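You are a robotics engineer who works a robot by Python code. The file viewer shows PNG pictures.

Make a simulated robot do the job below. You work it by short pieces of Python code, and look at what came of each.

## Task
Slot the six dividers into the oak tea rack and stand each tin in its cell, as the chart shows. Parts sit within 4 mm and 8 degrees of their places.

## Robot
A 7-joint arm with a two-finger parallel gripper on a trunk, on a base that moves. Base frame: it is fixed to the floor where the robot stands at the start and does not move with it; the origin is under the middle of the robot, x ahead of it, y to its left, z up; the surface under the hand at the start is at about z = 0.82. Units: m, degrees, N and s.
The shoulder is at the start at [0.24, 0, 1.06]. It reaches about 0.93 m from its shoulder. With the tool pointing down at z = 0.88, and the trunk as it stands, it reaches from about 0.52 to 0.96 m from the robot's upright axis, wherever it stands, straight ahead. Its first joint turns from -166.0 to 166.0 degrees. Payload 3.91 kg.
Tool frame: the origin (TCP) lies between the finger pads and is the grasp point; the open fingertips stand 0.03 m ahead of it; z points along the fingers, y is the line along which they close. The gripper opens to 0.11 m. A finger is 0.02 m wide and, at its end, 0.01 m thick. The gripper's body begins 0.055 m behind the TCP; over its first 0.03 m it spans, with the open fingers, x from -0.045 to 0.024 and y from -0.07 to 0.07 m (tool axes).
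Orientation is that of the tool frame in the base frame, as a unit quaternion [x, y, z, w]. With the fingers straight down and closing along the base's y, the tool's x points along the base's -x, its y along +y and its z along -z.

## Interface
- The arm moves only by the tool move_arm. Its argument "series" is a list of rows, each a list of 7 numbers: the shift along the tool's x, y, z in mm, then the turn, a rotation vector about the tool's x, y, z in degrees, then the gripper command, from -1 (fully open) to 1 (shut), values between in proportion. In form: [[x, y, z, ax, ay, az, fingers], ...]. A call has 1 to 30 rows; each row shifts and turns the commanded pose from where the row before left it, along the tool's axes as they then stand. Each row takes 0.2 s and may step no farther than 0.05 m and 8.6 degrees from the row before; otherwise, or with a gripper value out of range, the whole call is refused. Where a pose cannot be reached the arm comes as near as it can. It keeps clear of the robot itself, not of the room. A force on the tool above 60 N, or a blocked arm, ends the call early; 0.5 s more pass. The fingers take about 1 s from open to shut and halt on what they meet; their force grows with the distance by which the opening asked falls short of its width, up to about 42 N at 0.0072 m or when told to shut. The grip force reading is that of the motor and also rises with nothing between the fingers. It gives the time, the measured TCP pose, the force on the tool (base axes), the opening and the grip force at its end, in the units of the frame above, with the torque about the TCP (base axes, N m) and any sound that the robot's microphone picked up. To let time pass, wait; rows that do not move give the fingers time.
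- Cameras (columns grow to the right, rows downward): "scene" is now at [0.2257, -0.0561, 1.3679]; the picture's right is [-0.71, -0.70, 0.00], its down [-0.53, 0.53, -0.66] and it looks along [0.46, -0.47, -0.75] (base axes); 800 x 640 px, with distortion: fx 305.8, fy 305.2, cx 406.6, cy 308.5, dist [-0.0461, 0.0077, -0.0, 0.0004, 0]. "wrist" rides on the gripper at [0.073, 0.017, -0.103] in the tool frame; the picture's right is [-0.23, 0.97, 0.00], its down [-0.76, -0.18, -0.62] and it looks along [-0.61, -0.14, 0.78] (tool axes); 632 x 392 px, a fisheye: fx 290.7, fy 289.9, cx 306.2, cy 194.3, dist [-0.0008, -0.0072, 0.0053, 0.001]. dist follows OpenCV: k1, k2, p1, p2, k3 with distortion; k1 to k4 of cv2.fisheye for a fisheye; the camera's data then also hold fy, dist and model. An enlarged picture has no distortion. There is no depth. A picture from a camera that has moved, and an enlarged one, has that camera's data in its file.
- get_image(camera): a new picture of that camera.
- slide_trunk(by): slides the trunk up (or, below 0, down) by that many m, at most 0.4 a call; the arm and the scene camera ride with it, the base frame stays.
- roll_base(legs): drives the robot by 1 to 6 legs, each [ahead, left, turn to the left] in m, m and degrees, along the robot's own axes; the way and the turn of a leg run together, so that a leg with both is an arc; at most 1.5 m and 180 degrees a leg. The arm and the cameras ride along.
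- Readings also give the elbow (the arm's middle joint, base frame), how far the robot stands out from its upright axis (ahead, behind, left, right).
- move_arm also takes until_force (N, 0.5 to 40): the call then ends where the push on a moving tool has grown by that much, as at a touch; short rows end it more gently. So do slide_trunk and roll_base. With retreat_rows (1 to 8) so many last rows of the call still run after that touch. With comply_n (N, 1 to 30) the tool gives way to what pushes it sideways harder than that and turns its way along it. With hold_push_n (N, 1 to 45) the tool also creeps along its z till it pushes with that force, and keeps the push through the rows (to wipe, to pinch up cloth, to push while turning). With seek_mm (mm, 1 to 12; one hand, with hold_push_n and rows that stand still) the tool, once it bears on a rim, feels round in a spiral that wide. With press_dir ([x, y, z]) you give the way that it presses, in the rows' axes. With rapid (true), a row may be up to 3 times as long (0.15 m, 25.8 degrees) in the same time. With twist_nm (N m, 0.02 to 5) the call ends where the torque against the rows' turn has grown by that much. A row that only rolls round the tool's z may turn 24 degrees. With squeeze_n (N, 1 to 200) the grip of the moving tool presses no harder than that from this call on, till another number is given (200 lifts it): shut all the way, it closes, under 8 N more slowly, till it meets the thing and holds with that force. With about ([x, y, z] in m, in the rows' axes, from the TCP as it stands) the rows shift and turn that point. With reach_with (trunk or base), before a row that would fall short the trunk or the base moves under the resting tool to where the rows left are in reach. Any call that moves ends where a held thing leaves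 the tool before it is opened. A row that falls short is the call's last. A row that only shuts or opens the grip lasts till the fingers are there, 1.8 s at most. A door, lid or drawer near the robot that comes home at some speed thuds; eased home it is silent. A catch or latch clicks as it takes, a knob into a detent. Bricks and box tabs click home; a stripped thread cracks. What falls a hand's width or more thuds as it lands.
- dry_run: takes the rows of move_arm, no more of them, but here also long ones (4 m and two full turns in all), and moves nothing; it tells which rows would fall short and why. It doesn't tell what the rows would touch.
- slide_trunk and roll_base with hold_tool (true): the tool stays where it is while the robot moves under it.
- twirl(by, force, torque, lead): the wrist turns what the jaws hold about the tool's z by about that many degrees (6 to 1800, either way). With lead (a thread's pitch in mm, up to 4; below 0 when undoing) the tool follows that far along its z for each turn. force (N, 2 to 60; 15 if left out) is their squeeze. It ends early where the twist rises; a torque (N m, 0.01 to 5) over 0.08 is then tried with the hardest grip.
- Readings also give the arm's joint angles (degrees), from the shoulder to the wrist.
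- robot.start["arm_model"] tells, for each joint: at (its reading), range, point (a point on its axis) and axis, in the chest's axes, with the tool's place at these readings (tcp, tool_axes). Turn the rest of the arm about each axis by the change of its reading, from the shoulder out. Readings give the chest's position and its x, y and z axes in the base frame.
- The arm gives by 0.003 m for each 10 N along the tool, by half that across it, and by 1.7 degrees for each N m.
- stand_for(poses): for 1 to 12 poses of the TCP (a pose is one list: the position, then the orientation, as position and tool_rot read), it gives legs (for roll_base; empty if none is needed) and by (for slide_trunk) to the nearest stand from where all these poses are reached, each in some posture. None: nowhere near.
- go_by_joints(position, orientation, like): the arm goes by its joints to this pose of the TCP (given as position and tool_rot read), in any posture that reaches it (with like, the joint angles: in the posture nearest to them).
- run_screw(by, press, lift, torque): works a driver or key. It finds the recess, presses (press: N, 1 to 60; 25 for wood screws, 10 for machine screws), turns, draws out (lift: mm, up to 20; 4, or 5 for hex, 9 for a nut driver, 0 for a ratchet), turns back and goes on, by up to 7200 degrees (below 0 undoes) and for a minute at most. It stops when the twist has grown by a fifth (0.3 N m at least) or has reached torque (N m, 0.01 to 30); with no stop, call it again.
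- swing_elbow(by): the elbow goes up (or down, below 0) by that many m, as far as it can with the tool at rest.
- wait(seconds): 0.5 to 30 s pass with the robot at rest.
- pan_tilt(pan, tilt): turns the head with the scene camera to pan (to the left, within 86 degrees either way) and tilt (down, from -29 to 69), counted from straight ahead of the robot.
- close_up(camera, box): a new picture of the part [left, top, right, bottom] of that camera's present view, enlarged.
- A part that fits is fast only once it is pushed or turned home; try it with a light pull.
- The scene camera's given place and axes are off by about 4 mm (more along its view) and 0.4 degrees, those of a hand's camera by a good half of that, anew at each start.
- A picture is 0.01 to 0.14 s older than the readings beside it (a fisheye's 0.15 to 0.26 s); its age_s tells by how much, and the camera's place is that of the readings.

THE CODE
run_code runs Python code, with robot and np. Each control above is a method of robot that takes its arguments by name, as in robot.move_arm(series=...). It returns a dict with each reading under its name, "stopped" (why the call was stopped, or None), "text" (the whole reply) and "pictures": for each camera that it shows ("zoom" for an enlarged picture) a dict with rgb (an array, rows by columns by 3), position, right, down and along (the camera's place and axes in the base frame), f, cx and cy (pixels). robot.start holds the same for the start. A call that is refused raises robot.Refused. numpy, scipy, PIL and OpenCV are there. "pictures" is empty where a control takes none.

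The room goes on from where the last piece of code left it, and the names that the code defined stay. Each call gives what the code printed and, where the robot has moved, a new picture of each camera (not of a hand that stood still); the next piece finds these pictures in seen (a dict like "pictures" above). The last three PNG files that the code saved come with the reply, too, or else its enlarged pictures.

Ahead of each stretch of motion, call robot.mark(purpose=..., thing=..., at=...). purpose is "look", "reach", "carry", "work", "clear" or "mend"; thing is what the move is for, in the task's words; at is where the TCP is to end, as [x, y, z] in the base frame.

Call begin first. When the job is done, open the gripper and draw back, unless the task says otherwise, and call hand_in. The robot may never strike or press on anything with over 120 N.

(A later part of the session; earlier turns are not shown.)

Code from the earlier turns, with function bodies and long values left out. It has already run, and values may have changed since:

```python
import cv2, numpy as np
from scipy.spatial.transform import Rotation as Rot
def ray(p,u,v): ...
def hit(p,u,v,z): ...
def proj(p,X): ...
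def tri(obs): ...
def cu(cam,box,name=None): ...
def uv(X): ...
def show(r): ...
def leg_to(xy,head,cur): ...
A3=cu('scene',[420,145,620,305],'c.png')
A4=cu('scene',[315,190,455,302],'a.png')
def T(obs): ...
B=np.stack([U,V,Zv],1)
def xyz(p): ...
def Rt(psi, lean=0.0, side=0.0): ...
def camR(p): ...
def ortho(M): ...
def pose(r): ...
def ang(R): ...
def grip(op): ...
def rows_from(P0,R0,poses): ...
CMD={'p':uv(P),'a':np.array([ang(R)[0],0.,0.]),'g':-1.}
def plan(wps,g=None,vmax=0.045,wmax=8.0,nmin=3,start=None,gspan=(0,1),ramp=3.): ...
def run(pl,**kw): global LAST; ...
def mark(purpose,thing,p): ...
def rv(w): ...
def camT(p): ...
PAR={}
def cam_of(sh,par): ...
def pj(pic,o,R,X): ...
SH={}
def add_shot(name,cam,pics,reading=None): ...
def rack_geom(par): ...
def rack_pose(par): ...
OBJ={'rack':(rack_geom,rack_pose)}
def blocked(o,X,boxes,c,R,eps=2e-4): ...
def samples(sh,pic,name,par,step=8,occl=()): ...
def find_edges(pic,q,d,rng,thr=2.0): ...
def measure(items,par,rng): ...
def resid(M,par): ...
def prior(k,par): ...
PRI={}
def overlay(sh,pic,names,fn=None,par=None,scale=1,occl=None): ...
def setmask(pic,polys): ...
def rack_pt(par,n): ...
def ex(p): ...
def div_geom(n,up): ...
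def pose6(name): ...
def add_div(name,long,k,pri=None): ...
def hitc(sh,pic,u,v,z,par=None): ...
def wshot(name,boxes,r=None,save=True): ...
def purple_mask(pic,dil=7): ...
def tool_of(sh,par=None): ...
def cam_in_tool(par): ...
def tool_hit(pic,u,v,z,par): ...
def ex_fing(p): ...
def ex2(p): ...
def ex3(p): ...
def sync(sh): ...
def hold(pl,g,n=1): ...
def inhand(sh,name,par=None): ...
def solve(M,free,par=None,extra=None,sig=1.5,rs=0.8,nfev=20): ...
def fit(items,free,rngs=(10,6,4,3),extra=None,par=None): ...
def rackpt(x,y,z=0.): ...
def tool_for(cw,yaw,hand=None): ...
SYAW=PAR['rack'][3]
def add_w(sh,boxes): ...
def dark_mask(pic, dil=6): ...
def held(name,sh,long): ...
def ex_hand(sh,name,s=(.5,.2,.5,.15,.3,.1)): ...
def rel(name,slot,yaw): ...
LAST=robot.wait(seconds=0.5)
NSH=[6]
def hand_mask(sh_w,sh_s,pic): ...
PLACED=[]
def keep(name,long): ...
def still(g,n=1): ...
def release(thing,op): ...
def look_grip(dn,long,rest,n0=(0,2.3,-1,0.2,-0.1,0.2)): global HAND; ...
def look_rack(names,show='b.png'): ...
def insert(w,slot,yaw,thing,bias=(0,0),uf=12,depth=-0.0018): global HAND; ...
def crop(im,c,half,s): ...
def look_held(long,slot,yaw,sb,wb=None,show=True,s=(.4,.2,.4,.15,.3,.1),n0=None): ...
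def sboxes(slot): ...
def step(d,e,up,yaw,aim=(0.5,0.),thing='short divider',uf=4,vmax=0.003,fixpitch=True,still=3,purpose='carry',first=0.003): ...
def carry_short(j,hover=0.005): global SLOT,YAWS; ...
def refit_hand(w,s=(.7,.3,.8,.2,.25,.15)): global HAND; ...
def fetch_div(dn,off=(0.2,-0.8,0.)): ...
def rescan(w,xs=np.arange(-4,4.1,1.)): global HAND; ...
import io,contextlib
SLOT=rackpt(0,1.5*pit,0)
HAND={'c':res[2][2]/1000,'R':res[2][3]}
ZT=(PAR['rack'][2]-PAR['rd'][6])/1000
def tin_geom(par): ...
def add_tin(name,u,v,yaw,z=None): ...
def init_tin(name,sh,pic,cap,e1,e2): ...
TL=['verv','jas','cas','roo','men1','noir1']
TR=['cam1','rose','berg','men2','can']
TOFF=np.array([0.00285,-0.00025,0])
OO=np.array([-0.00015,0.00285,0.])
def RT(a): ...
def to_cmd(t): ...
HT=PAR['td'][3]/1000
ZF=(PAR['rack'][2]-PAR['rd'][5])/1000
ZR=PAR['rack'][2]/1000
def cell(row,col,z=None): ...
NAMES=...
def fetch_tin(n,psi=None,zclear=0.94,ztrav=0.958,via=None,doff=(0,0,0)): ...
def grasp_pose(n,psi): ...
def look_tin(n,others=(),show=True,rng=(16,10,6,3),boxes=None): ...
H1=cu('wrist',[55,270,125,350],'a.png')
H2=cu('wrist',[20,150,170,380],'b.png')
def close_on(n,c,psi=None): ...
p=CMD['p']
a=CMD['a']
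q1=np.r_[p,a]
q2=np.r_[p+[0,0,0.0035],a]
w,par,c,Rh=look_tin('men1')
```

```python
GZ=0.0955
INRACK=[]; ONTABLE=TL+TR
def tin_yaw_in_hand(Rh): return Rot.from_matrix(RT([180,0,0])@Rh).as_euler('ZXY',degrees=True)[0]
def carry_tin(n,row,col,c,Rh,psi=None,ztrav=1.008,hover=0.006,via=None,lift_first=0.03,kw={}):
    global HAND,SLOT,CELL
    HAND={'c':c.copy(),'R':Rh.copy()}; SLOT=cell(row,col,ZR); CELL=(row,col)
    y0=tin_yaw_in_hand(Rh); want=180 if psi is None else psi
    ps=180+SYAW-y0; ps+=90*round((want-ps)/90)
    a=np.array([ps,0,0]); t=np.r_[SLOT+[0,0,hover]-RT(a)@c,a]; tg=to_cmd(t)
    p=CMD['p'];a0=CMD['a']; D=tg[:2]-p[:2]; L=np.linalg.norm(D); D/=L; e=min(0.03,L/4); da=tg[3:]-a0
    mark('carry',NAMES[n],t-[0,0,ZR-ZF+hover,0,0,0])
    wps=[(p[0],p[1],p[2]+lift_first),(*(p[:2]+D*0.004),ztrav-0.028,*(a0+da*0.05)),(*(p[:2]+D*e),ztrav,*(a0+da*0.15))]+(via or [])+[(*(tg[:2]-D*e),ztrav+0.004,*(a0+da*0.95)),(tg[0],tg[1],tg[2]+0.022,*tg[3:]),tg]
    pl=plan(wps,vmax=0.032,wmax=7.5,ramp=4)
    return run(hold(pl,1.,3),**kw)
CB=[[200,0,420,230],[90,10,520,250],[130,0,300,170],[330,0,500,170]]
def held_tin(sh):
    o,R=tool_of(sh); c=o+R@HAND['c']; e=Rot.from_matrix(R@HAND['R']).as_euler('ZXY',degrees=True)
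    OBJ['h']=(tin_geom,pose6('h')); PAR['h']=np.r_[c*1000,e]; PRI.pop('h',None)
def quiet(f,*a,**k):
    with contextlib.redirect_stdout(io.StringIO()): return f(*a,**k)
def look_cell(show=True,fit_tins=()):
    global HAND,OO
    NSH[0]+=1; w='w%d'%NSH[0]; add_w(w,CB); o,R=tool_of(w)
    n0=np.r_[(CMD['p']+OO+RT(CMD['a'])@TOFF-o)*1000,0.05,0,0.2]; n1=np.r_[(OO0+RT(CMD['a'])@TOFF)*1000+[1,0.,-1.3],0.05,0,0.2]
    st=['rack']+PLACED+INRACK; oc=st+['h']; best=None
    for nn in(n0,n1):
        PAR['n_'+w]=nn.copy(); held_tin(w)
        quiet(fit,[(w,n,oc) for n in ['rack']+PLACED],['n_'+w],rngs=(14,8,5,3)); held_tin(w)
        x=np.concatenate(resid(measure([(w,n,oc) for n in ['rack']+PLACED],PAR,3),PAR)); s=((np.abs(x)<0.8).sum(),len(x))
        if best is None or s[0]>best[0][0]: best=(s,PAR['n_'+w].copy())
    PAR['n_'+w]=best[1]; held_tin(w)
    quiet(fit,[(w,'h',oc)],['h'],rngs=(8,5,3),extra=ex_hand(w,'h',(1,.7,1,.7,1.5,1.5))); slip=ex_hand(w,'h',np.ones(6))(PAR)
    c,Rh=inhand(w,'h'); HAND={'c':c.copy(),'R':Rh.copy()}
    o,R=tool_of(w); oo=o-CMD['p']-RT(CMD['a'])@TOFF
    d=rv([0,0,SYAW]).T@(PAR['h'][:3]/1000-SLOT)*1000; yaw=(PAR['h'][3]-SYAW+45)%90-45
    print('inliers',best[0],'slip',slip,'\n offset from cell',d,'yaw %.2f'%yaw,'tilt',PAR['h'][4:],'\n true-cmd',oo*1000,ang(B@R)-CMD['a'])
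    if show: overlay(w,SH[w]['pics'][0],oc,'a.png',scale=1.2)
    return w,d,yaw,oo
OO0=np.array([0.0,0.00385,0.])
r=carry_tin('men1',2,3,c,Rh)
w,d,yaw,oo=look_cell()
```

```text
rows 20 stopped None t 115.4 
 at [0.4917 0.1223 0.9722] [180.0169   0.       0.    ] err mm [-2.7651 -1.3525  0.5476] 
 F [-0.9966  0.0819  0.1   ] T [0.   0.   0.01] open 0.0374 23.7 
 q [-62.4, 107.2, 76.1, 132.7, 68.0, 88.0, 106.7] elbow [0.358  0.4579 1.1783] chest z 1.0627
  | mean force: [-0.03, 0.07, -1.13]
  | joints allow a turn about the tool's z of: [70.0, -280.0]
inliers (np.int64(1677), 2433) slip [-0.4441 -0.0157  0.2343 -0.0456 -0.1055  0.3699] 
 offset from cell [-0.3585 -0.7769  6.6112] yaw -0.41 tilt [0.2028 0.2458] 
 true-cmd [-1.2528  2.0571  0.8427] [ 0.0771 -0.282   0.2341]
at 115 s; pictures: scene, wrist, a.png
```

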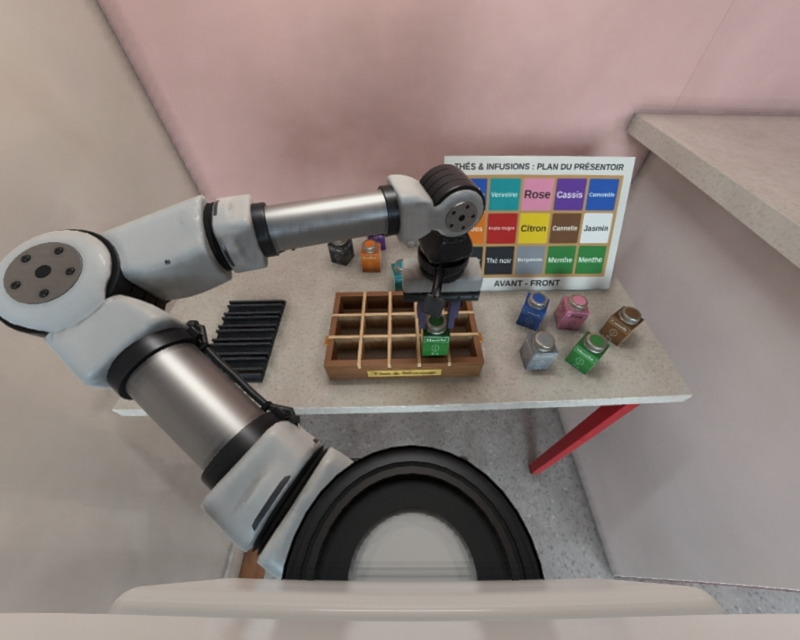

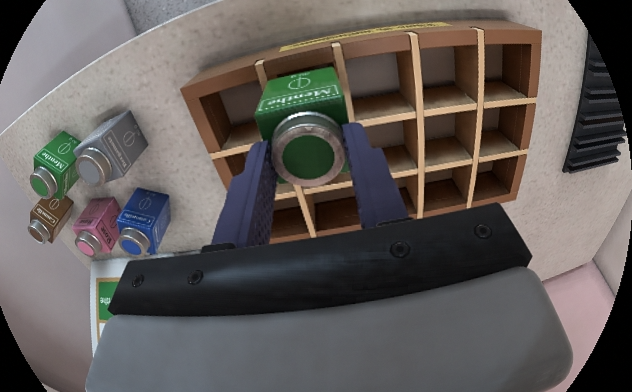

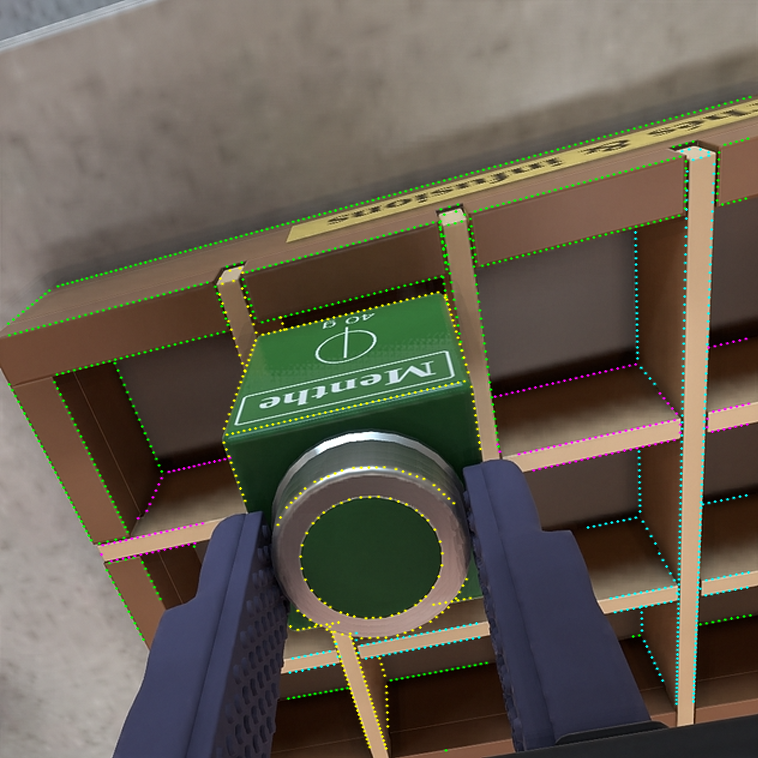

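```python
def lower_tin(n,d,yaw):
    p=CMD['p'];a=CMD['a'].copy(); lat=rv([0,0,SYAW])@np.array([-d[0],-d[1],0])/1000
    if abs(yaw)>0.7: a[0]-=yaw
    dz=-(d[2]/1000+ZR-ZF+0.0004); mark('carry',NAMES[n],p+lat+[0,0,dz])
    pl=plan([np.r_[p+lat+[0,0,-max(0.0005,d[2]/1000-0.004)],a],np.r_[p+lat+[0,0,dz],a]],vmax=0.005,ramp=2.5)
    z0=LAST['position'][2]; r=run(hold(pl,1.,1),until_force=6)
    print('sank %.1f of %.1f mm'%((z0-r['position'][2])*1000,-dz*1000)); return r
r=lower_tin('men1',d,yaw)
w,d,yaw,oo=look_cell()
```

```text
rows 14 stopped stopped in row 14: the force on the tool changed by as much as was asked; the commanded pose now lies on the row's line, as far along as the tool got t 118.6 
 at [0.491  0.1241 0.9228] [180.017   -0.1515   0.0575] err mm [-3.727  -0.2555  4.1115] 
 F [-0.1919  0.8385 -0.3   ] T [ 0.0092 -0.0349 -0.01  ] open 0.0374 23.3 
 q [-61.8, 104.3, 83.5, 135.2, 75.4, 84.3, 105.3] elbow [0.3603 0.4623 1.1524] chest z 1.0627
  | joints allow a turn about the tool's z of: [70.0, -280.0]
  | stopped in row 14: the force on the tool changed by as much as was asked; the commanded pose now lies on the row's line, as far along as the tool got
sank 49.4 of 53.0 mm
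inliers (np.int64(1386), 1976) slip [ 1.0154 -0.3146 -0.2484  0.1715  0.6185  0.5402] 
 offset from cell [ -1.5695   1.196  -44.1568] yaw -0.88 tilt [0.2689 0.5673] 
 true-cmd [-2.3131  3.1617  2.7924] [ 0.153  -0.5808 -0.0035]
at 119 s; pictures: scene, wrist, a.png
```

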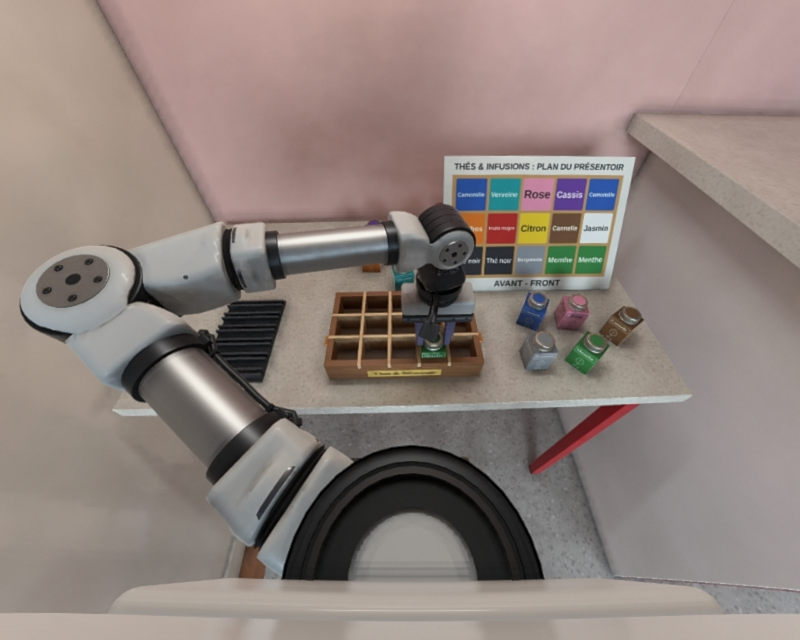

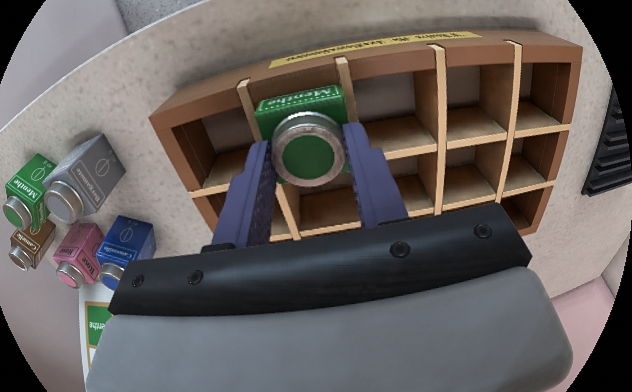

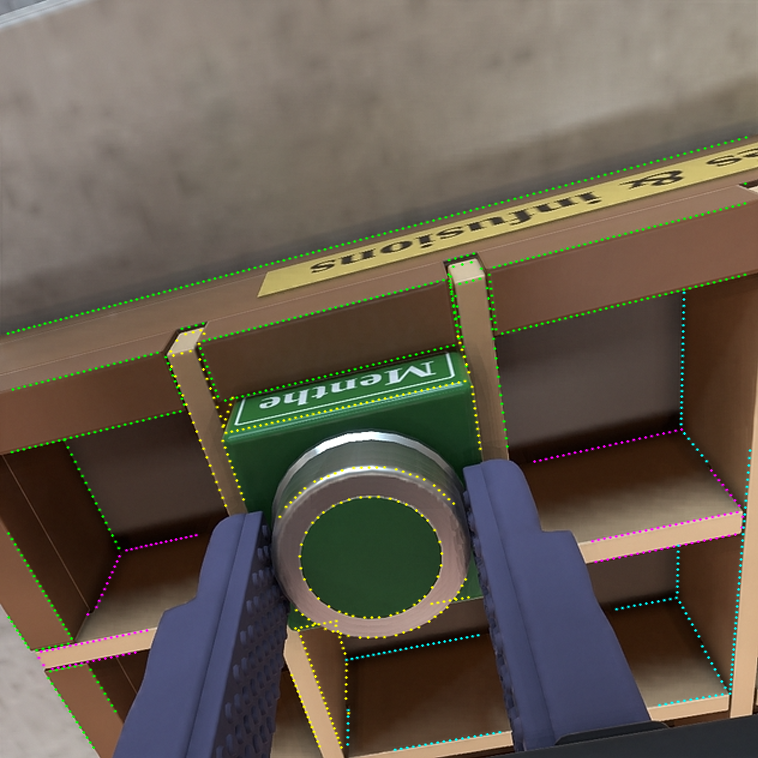

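```python
CMD['p'][2]+=0.002; ZF=ZR-0.0452
def placed_tin(n):
    c=cell(*CELL); add_tin(n,c[0],c[1],SYAW,z=ZF); PRI[n]=(PAR[n].copy(),np.array([2,2,1,3,.1,.1]))
    ONTABLE.remove(n); INRACK.append(n)
def approach_tin(n,psi=None,ztrav=0.962,via=None,zpre=0.935,kw={}):
    psi=180+PAR[n][3] if psi is None else psi
    t=grasp_pose(n,psi); tg=to_cmd(t); tg[2]=zpre
    p=CMD['p'];a=CMD['a']; D=tg[:2]-p[:2]; L=np.linalg.norm(D); D/=L; e=min(0.03,L/4); mark('reach',NAMES[n],t)
    wps=[(p[0],p[1],0.94),(*(p[:2]+D*e),ztrav,*(a+(tg[3:]-a)*0.15))]+(via or [])+[(*(tg[:2]-D*e),ztrav-0.004,*(a+(tg[3:]-a)*0.92)),tg]
    pl=plan(wps,vmax=0.036,wmax=7.5,ramp=3.5); out=[];op=False
    for q,g in pl:
        op=op or q[2]>0.94; out.append((q,grip(0.057) if op else g))
    return run(hold(out,grip(0.057),2),**kw)
def close_on(n,c):
    R=RT(CMD['a']); d=R@(c-np.array([-0.0008,0,GZ])); p=CMD['p']; a=CMD['a']
    mark('reach',NAMES[n],p+d)
    pl=plan([np.r_[p+[d[0],d[1],d[2]*0.4],a],np.r_[p+d,a]],vmax=0.012,ramp=2)
    return run(hold(hold(pl,CMD['g'],1),1.,2),squeeze_n=25)
release(NAMES['men1'],0.046); placed_tin('men1')
r=approach_tin('verv')
w,par,c,Rh=look_tin('verv')
```

```text
rows 1 stopped None t 119.4 
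 at [0.491  0.1242 0.9228] [180.017   -0.1515   0.0575] err mm [-3.8018 -0.1891  2.1115] 
 F [-0.2823 -0.0169 -1.5   ] T [ 0.0058  0.0216 -0.03  ] open 0.0462 0.1 
 q [-61.8, 104.3, 83.5, 135.2, 75.4, 84.3, 105.3] elbow [0.3603 0.4623 1.1524] chest z 1.0628
  | mean force: [0.0, -0.19, 0.14]
  | joints allow a turn about the tool's z of: [70.0, -280.0]
rows 12 stopped None t 121.9 
 at [0.7045 0.1798 0.9373] [190.3645  -0.1457   0.071 ] err mm [-3.4898 -0.3752  2.3   ] 
 F [0.3487 0.0917 0.2   ] T [-0.015   0.0133 -0.01  ] open 0.0574 0.1 
 q [-48.4, 101.9, 89.7, 92.4, 78.1, 89.7, 124.4] elbow [0.4275 0.4088 1.1346] chest z 1.0628
  | mean force: [0.08, -0.39, -0.15]
  | joints allow a turn about the tool's z of: [40.0, -300.0]
n 228 med 0.43
verv seen [705.4876 181.4073 814.5229  11.2339   0.1092   0.0723] was [705.9132 182.396  815.6127  10.9959] 
  in tool [ -0.1058  -1.3675 120.476 ] angles [0.5634 0.044  0.0797]
at 122 s; pictures: scene, wrist, a.png
```

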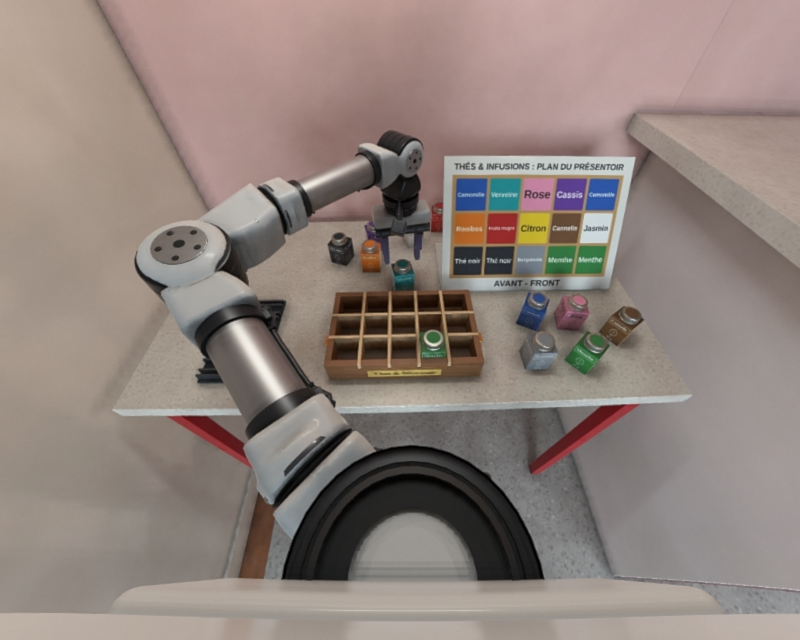

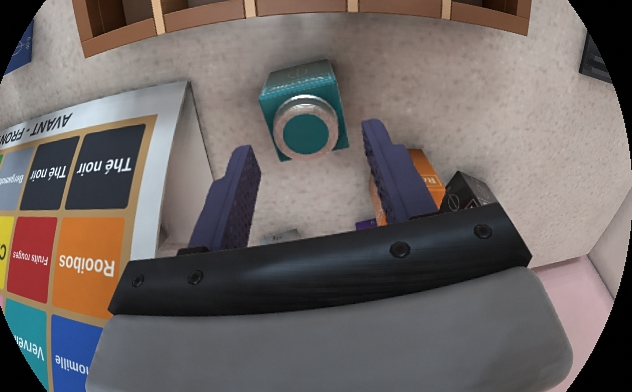

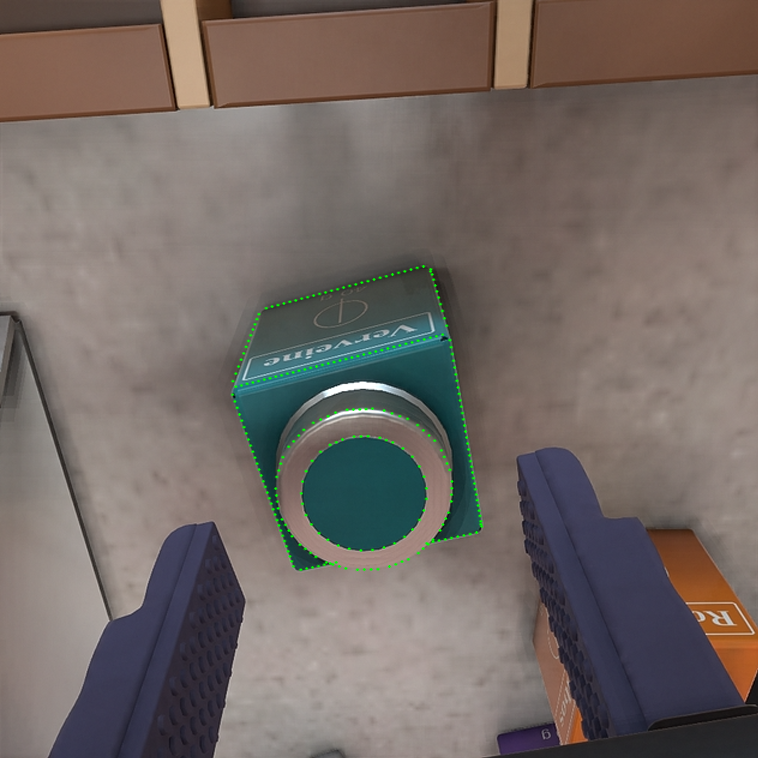

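```python
def grip_tin(n,c,par):
    r=close_on(n,c); assert 0.035<r['opening']<0.040, r['opening']
    PAR[n][:4]=par[n][:4]; return quiet(look_tin,n,show=False)
w,par,c,Rh=grip_tin('verv',c,par); print(c*1000,tin_yaw_in_hand(Rh))
r=carry_tin('verv',0,1,c,Rh,ztrav=0.998)
w,d,yaw,oo=look_cell()
```

```text
rows 7 stopped None t 124.5 
 at [0.706  0.1788 0.9137] [190.8724  -0.1453   0.0716] err mm [-1.5233 -0.0447  3.6805] 
 F [ 0.1327  0.1496 -0.2   ] T [ 0.015  -0.0133  0.01  ] open 0.0375 24.0 
 q [-48.3, 100.2, 91.5, 93.3, 80.0, 87.8, 123.2] elbow [0.4293 0.4119 1.1248] chest z 1.0628
  | mean force: [-0.21, -0.01, -0.02]
  | joints allow a turn about the tool's z of: [50.0, -300.0]
[-0.6941  0.1869 95.0754] 0.8834724211962436
rows 13 stopped None t 127.2 
 at [0.6022 0.2361 0.973 ] [179.2486  -0.0477   0.1042] err mm [-2.7359  0.2705  2.1137] 
 F [-0.5139 -0.8809 -1.    ] T [-0.015   0.0133 -0.02  ] open 0.0375 24.1 
 q [-67.1, 103.7, 81.3, 112.5, 73.9, 92.6, 132.8] elbow [0.3364 0.477  1.154 ] chest z 1.0628
  | mean force: [0.16, 0.4, -0.76]
  | joints allow a turn about the tool's z of: [40.0, -310.0]
inliers (np.int64(2767), 3450) slip [-0.4672 -0.0517  0.565  -0.0386 -0.0462  0.4146] 
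 offset from cell [-0.6818  1.7556  6.8352] yaw -0.38 tilt [0.358  0.3666] 
 true-cmd [-1.2098  4.6123  1.4013] [ 0.1539 -0.04    0.2241]
at 127 s; pictures: scene, wrist, a.png
```

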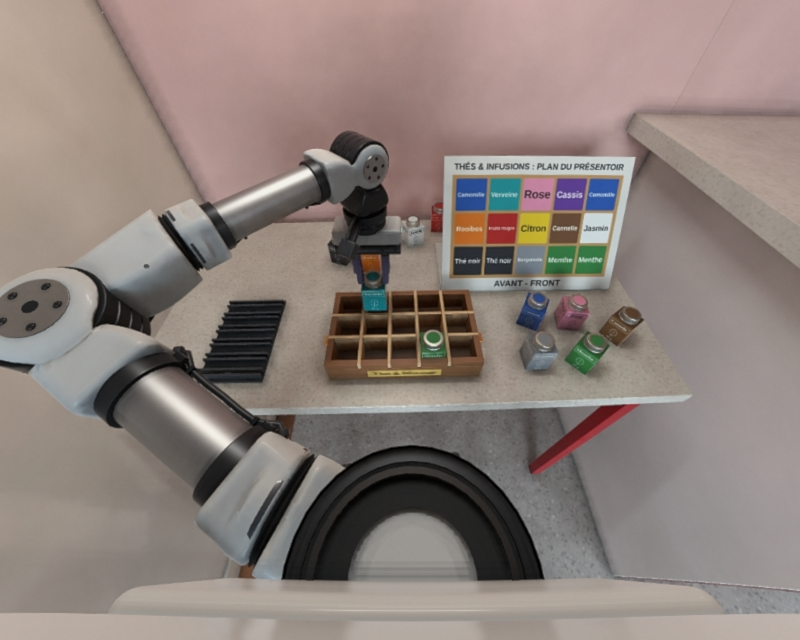

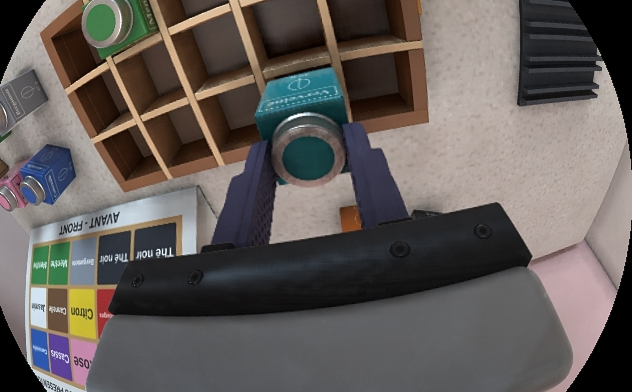

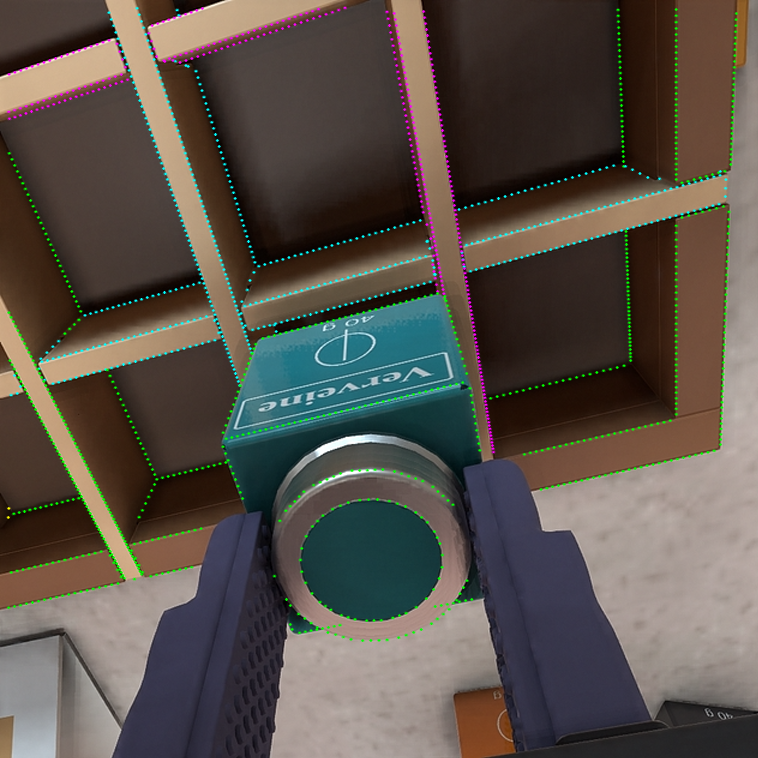

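```python
def lower_tin(n,d,yaw,oo,rev=0.5):
    p=CMD['p'];a=CMD['a'].copy(); dd=np.array([d[0],d[1]-np.clip(rev*(oo[1]-OO[1])*1000,-1,1),0]); lat=rv([0,0,SYAW])@(-dd)/1000
    if abs(yaw)>0.7: a[0]-=yaw
    dz=-(d[2]/1000+ZR-ZF); mark('carry',NAMES[n],p+lat+[0,0,dz])
    pl=plan([np.r_[p+lat+[0,0,-max(0.0005,d[2]/1000-0.004)],a],np.r_[p+lat+[0,0,dz],a]],vmax=0.005,ramp=2.5)
    r=run(hold(pl,1.,1),until_force=6)
    w,d2,yaw2,oo2=look_cell(show=False)
    if r['stopped']: CMD['p'][2]+=oo2[2]-oo[2]
    return d2[2]<-42.5,(w,d2,yaw2,oo2)
ok,info=lower_tin('verv',d,yaw,oo)
if ok:
    release(NAMES['verv'],0.046); placed_tin('verv')
    r=approach_tin('roo'); w,par,c,Rh=look_tin('roo')
```

```text
rows 14 stopped None t 130.3 
 at [0.6035 0.2352 0.9226] [179.2487  -0.1519   0.0565] err mm [-2.0935  0.2286  3.7488] 
 F [0.6889 0.3246 1.6   ] T [-0.0473 -0.0383  0.    ] open 0.0375 24.9 
 q [-66.8, 100.2, 86.5, 114.5, 79.3, 88.8, 131.7] elbow [0.3403 0.4841 1.1306] chest z 1.0629
  | joints allow a turn about the tool's z of: [40.0, -310.0]
inliers (np.int64(2509), 3484) slip [ 0.4574 -0.3842 -0.1681  0.3105  0.2928  0.33  ] 
 offset from cell [ -0.625    0.042  -44.1566] yaw -0.74 tilt [-0.0687  0.7058] 
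 true-cmd [-1.2932  4.3449  2.276 ] [0.1296 0.0043 0.3415]
rows 1 stopped None t 130.8 
 at [0.6036 0.2345 0.9208] [179.2486  -0.0477   0.1042] err mm [-1.9848 -0.4024  1.9488] 
 F [-0.1242 -0.2908  2.    ] T [0.049 0.01  0.02 ] open 0.0465 0.0 
 q [-66.9, 100.2, 86.6, 114.5, 79.3, 88.7, 131.7] elbow [0.3403 0.4841 1.1306] chest z 1.0628
  | mean force: [0.33, 0.0, 2.35]
  | joints allow a turn about the tool's z of: [40.0, -310.0]
rows 11 stopped None t 133.1 
 at [0.7824 0.2607 0.9379] [178.1198   0.055    0.1525] err mm [-3.2063  0.5252  2.9   ] 
 F [-0.4066 -0.3077  1.2   ] T [0.0049 0.0357 0.01  ] open 0.0576 0.1 
 q [-44.1, 99.1, 90.1, 69.6, 81.2, 93.1, 154.9] elbow [0.4446 0.3943 1.118 ] chest z 1.0628
  | mean force: [0.18, -0.05, -0.12]
  | joints allow a turn about the tool's z of: [10.0, -340.0]
n 215 med 0.44
roo seen [783.8642 261.838  813.8814  -2.2779   0.125   -0.0176] was [783.428  262.8389 815.5738  -1.8468] 
  in tool [ -1.3586  -1.0585 121.106 ] angles [-0.715   0.257  -0.0898]
at 133 s; pictures: scene, wrist, a.png
```

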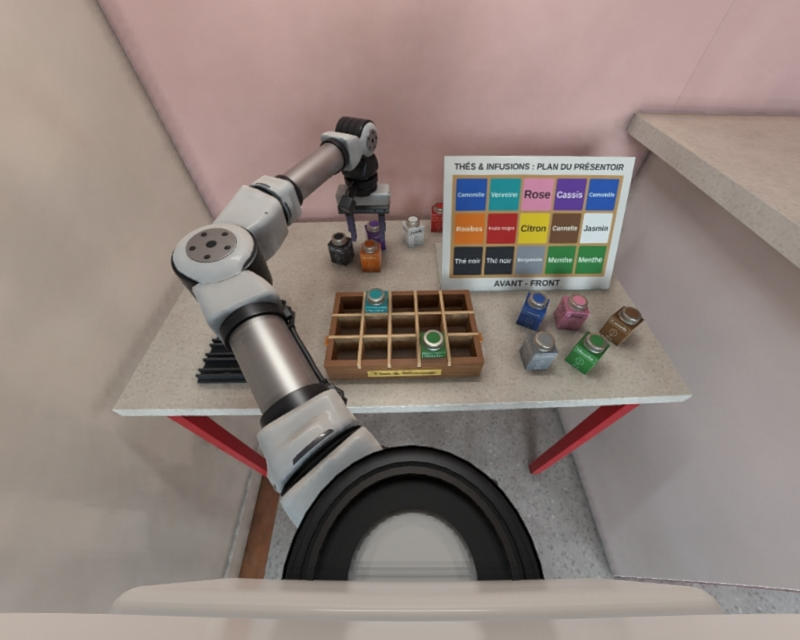

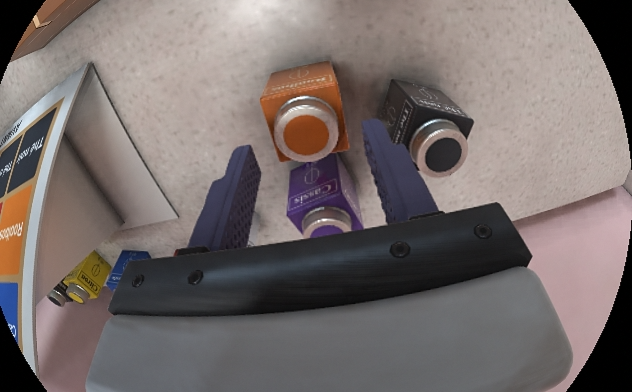

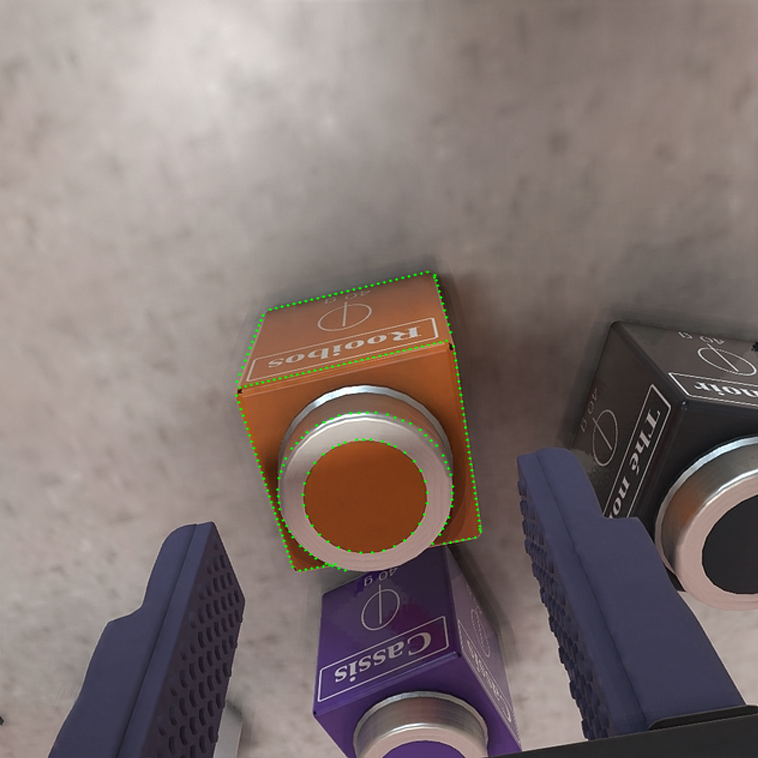

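```python
ZF=ZR-0.0445; OO=np.array([-0.0009,0.0033,0.001])
H3=cu('wrist',[40,235,160,320],'b.png'); H4=cu('wrist',[10,50,200,330],'c.png'); SH[w]['pics']+=[H3,H4]; WH2=w
w,par,c,Rh=grip_tin('roo',c,par); print(c*1000,tin_yaw_in_hand(Rh))
r=carry_tin('roo',1,0,c,Rh)
w,d,yaw,oo=look_cell()
```

```text
rows 7 stopped None t 135.5 
 at [0.7836 0.2582 0.9116] [177.6565   0.0544   0.1526] err mm [-2.5469 -0.9927  2.2113] 
 F [ 0.0085 -0.1412  1.5   ] T [ 0.0831 -0.0871 -0.02  ] open 0.0376 23.7 
 q [-44.2, 97.1, 91.4, 70.5, 82.6, 91.0, 154.8] elbow [0.4484 0.3936 1.1093] chest z 1.0629
  | mean force: [-0.06, -0.11, 0.38]
  | joints allow a turn about the tool's z of: [10.0, -330.0]
[-0.6657 -0.0928 94.7605] -0.1718547746059974
rows 17 stopped None t 139.0 
 at [0.5456 0.2923 0.9712] [180.4249  -0.1864   0.4185] err mm [-3.9011  1.1182  1.6285] 
 F [-1.3792  0.5549 -1.4   ] T [ 0.0075 -0.0066  0.03  ] open 0.0374 23.1 
 q [-80.5, 102.4, 78.5, 120.7, 73.2, 92.9, 136.5] elbow [0.2608 0.5137 1.1454] chest z 1.0616
  | mean force: [0.3, 0.17, -0.75]
  | joints allow a turn about the tool's z of: [40.0, -90.0]
inliers (np.int64(1819), 2340) slip [-0.0781  0.0012  0.2479 -0.1025  0.0639 -0.1083] 
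 offset from cell [-0.4321  1.7849  4.9894] yaw 0.20 tilt [-0.2227  0.0805] 
 true-cmd [-1.5914  5.6455  0.2337] [ 0.2167 -0.1985  0.5928]
at 139 s; pictures: scene, wrist, b.png, c.png, a.png
```

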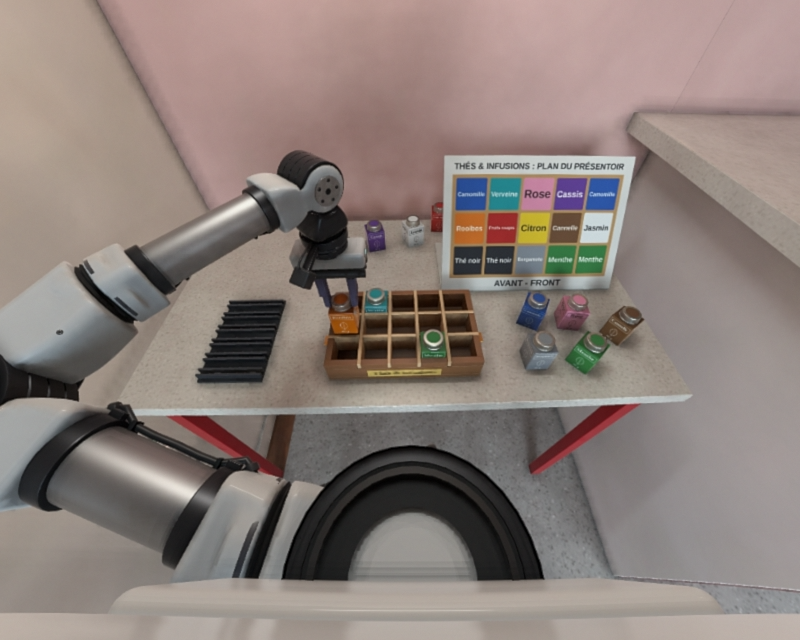

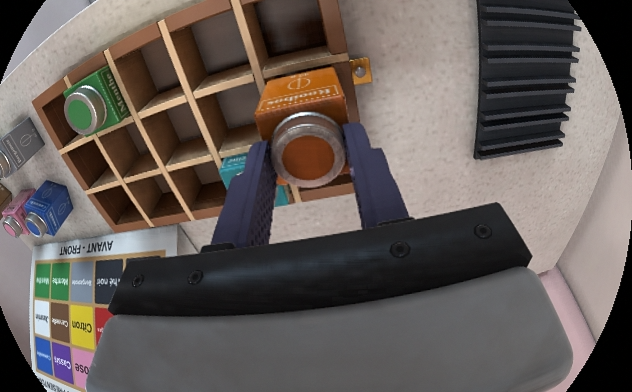

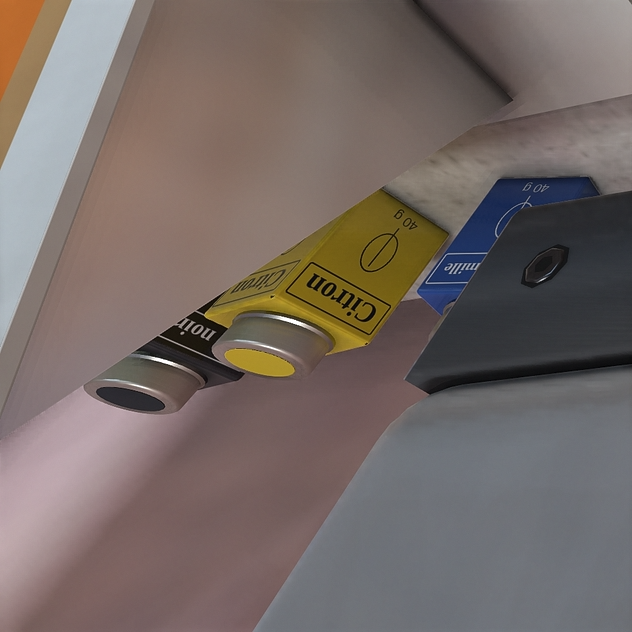

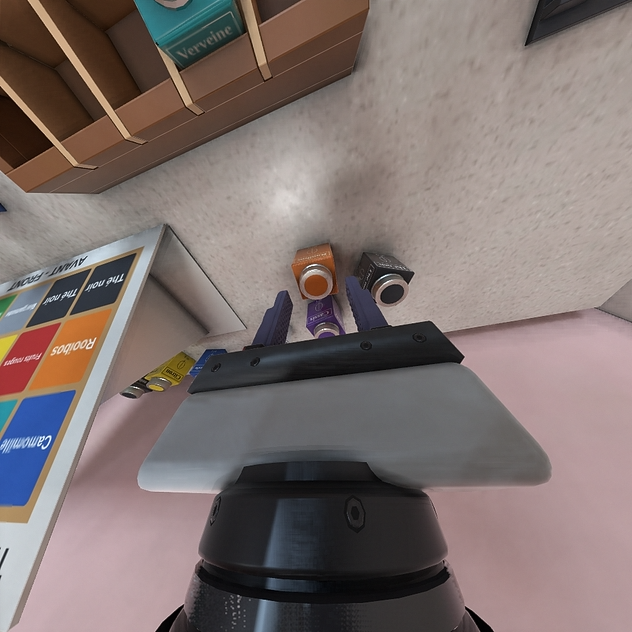

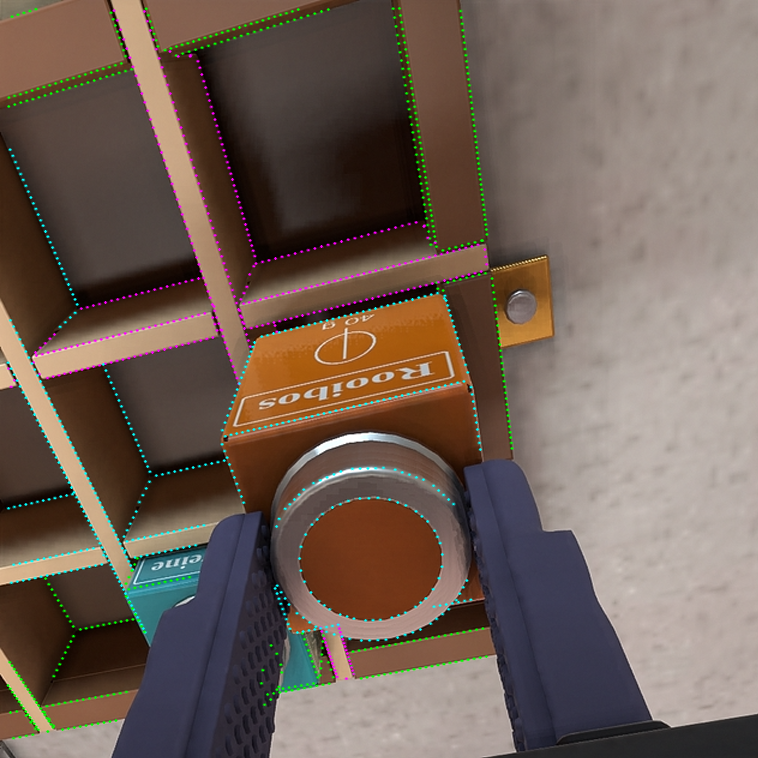

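```python
OO=np.array([-0.0012,0.0046,0.0008])
ok,info=lower_tin('roo',d,yaw,oo)
if ok:
    release(NAMES['roo'],0.046); placed_tin('roo')
    r=approach_tin('noir1',psi=270+PAR['noir1'][3]); w,par,c,Rh=look_tin('noir1')
```

```text
rows 13 stopped None t 141.8 
 at [0.547  0.2912 0.9215] [180.378   -0.14     0.3141] err mm [-3.003   1.3244  1.418 ] 
 F [-0.2231 -1.0051  2.7   ] T [0.0208 0.0083 0.    ] open 0.0374 22.7 
 q [-80.1, 99.2, 84.4, 122.6, 79.0, 89.5, 135.6] elbow [0.263  0.5181 1.1219] chest z 1.0616
  | joints allow a turn about the tool's z of: [30.0, -160.0]
inliers (np.int64(1650), 2266) slip [ 0.3661 -0.2364 -0.1671  0.2175  0.2088  0.2311] 
 offset from cell [  0.219    0.8979 -43.5971] yaw -0.04 tilt [-0.5795  0.3274] 
 true-cmd [-0.9456  6.4921  0.9666] [ 0.2045 -0.1576  0.7316]
rows 1 stopped None t 142.6 
 at [0.547  0.2911 0.9214] [180.378   -0.14     0.3141] err mm [-2.9946  1.1832  1.318 ] 
 F [-0.1892 -1.5698  2.    ] T [ 0.0366 -0.0191  0.01  ] open 0.0457 0.1 
 q [-80.1, 99.2, 84.4, 122.6, 79.1, 89.4, 135.5] elbow [0.263  0.5181 1.1219] chest z 1.0616
  | mean force: [-0.57, -0.42, 2.53]
  | joints allow a turn about the tool's z of: [30.0, -160.0]
rows 15 stopped None t 145.8 
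 at [0.8145 0.3413 0.9356] [248.8246   0.2662   0.185 ] err mm [-2.8646 -0.5664  0.6   ] 
 F [-0.1158 -0.432  -0.2   ] T [0.0124 0.0291 0.    ] open 0.0566 0.1 
 q [-41.7, 100.1, 95.2, 52.0, 78.4, 92.0, 99.8] elbow [0.4545 0.3794 1.1212] chest z 1.0616
  | mean force: [0.14, -0.09, 0.04]
  | joints allow a turn about the tool's z of: [70.0, -280.0]
n 228 med 0.35
noir1 seen [815.7863 343.1989 817.7074 -22.7951   0.1482   0.0708] was [815.6736 344.4764 815.57   -20.6068] 
  in tool [ -0.2063  -0.4371 118.1525] angles [-91.9045   0.4846   0.2776]
at 146 s; pictures: scene, wrist, a.png
```

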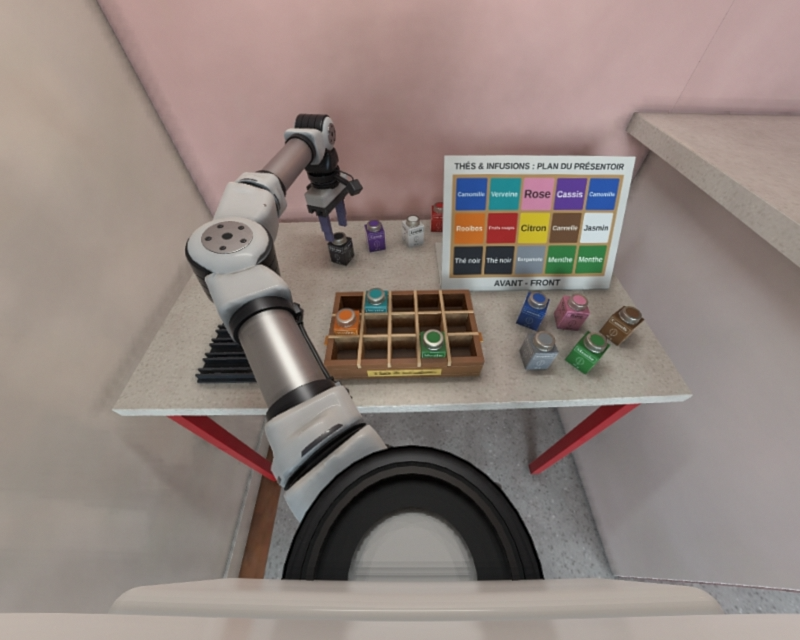

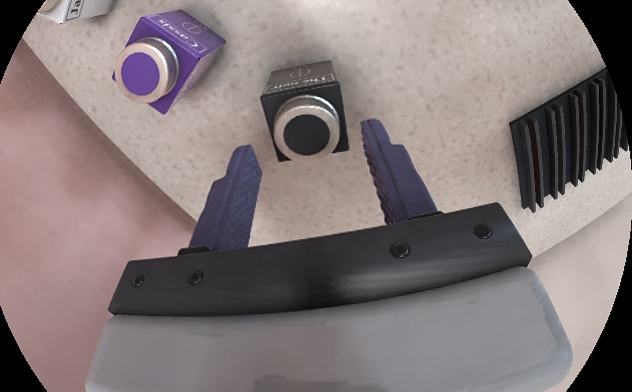

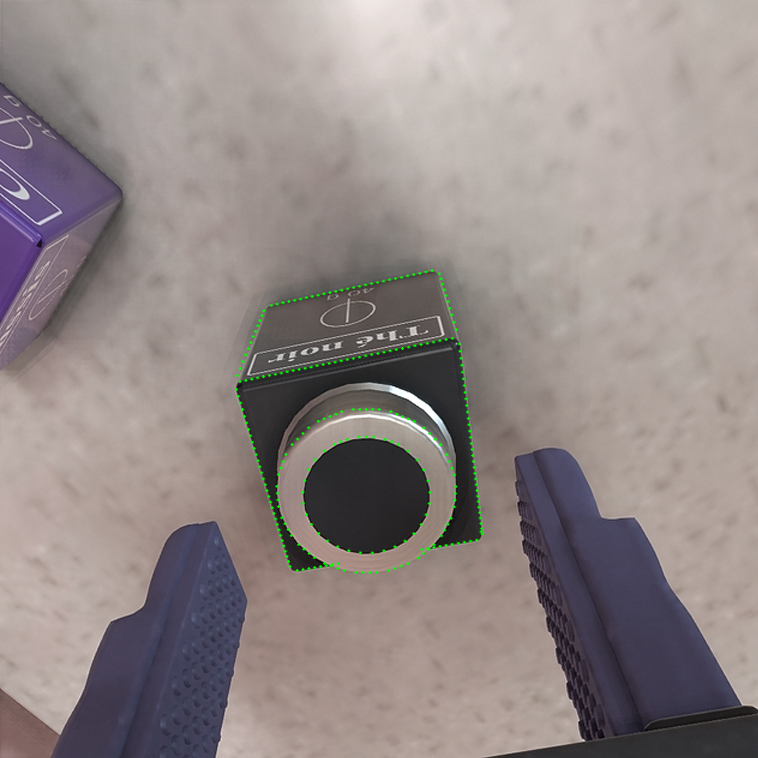

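```python
OO=np.array([-0.0012,0.0053,0.0008])
w,par,c,Rh=grip_tin('noir1',c,par); print(c*1000,tin_yaw_in_hand(Rh))
r=carry_tin('noir1',2,1,c,Rh,psi=270)
w,d,yaw,oo=look_cell()
```

```text
rows 6 stopped None t 148.2 
 at [0.815  0.3409 0.9148] [248.8243   0.2865   0.2978] err mm [-2.4331 -0.3189  2.4531] 
 F [0.0494 0.3572 0.8   ] T [ 0.0158 -0.0274 -0.03  ] open 0.0368 24.9 
 q [-42.0, 98.5, 95.9, 53.0, 79.2, 90.2, 99.3] elbow [0.4574 0.3856 1.1093] chest z 1.0616
  | mean force: [-0.09, 0.02, -0.17]
  | joints allow a turn about the tool's z of: [70.0, -270.0]
[-1.2413  0.1134 97.0201] -91.86093288101385
rows 20 stopped None t 152.3 
 at [0.4886 0.2354 0.9732] [271.7567   0.3619  -0.0204] err mm [-3.4488  1.2154  1.1689] 
 F [-0.8555  0.0904 -0.9   ] T [ 0.0092 -0.0349  0.01  ] open 0.0368 24.6 
 q [-81.7, 105.7, 75.4, 133.0, 68.5, 89.3, 33.9] elbow [0.2546 0.5111 1.1668] chest z 1.0618
  | mean force: [0.16, 0.24, -1.34]
  | joints allow a turn about the tool's z of: [140.0, -50.0]
inliers (np.int64(1714), 2439) slip [-0.1343  0.0823  0.4575 -0.0756  0.1055  0.0776] 
 offset from cell [-1.7249 -1.7118  4.8193] yaw -0.27 tilt [0.4147 0.7523] 
 true-cmd [-2.344   3.3901  0.0736] [-0.0651 -0.1427 -0.0348]
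at 152 s; pictures: scene, wrist, a.png
```

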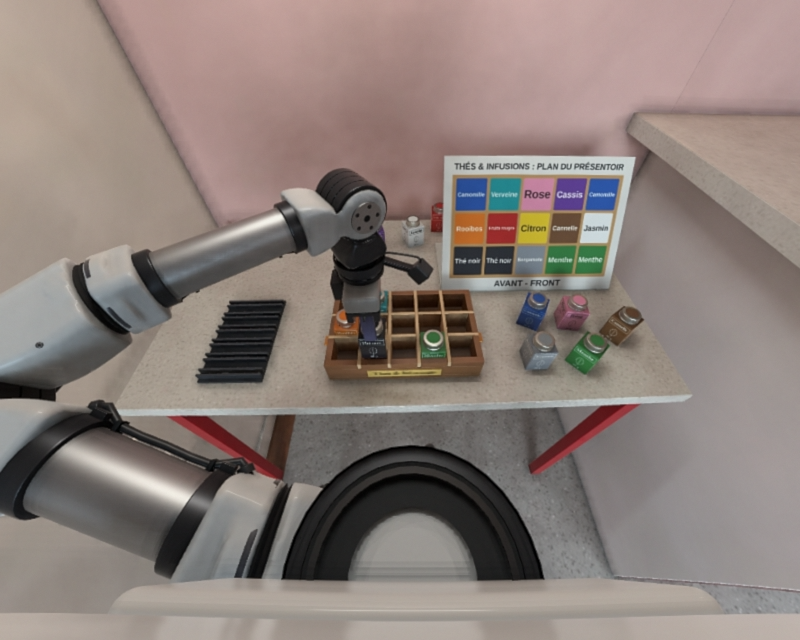

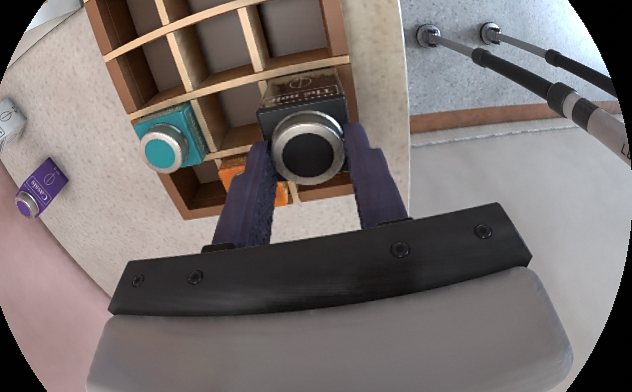

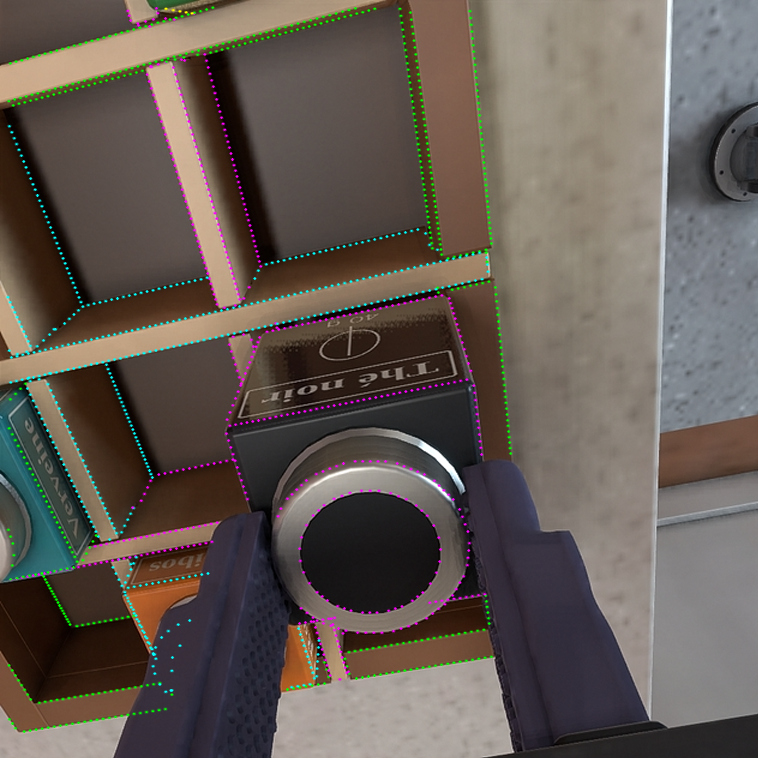

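```python
ok,info=lower_tin('noir1',d,yaw,oo,rev=0.4)
if ok:
    release(NAMES['noir1'],0.046); placed_tin('noir1')
    r=approach_tin('berg',psi=270+PAR['berg'][3]); w,par,c,Rh=look_tin('berg')
```

```text
rows 13 stopped None t 155.1 
 at [0.49   0.2369 0.9238] [271.6076   0.4039   0.0866] err mm [-3.6993  1.7614  1.0882] 
 F [-0.3741  0.3318  1.7   ] T [-0.0448 -0.0806  0.03  ] open 0.0368 24.7 
 q [-81.1, 102.9, 82.8, 135.1, 75.7, 85.5, 32.8] elbow [0.2581 0.5135 1.1479] chest z 1.0619
  | joints allow a turn about the tool's z of: [140.0, -90.0]
inliers (np.int64(1660), 2472) slip [ 2.3554  0.22   -0.8774 -0.055   1.5301  0.3836] 
 offset from cell [ -0.6681  -2.1777 -42.2191] yaw -0.67 tilt [-1.1597  0.7489] 
 true-cmd [-2.8737  4.404   1.4771] [-0.091  -0.1012 -0.0347]
at 155 s; pictures: scene, wrist, 383_zoom.png, 384_zoom.png, 385_zoom.png
```

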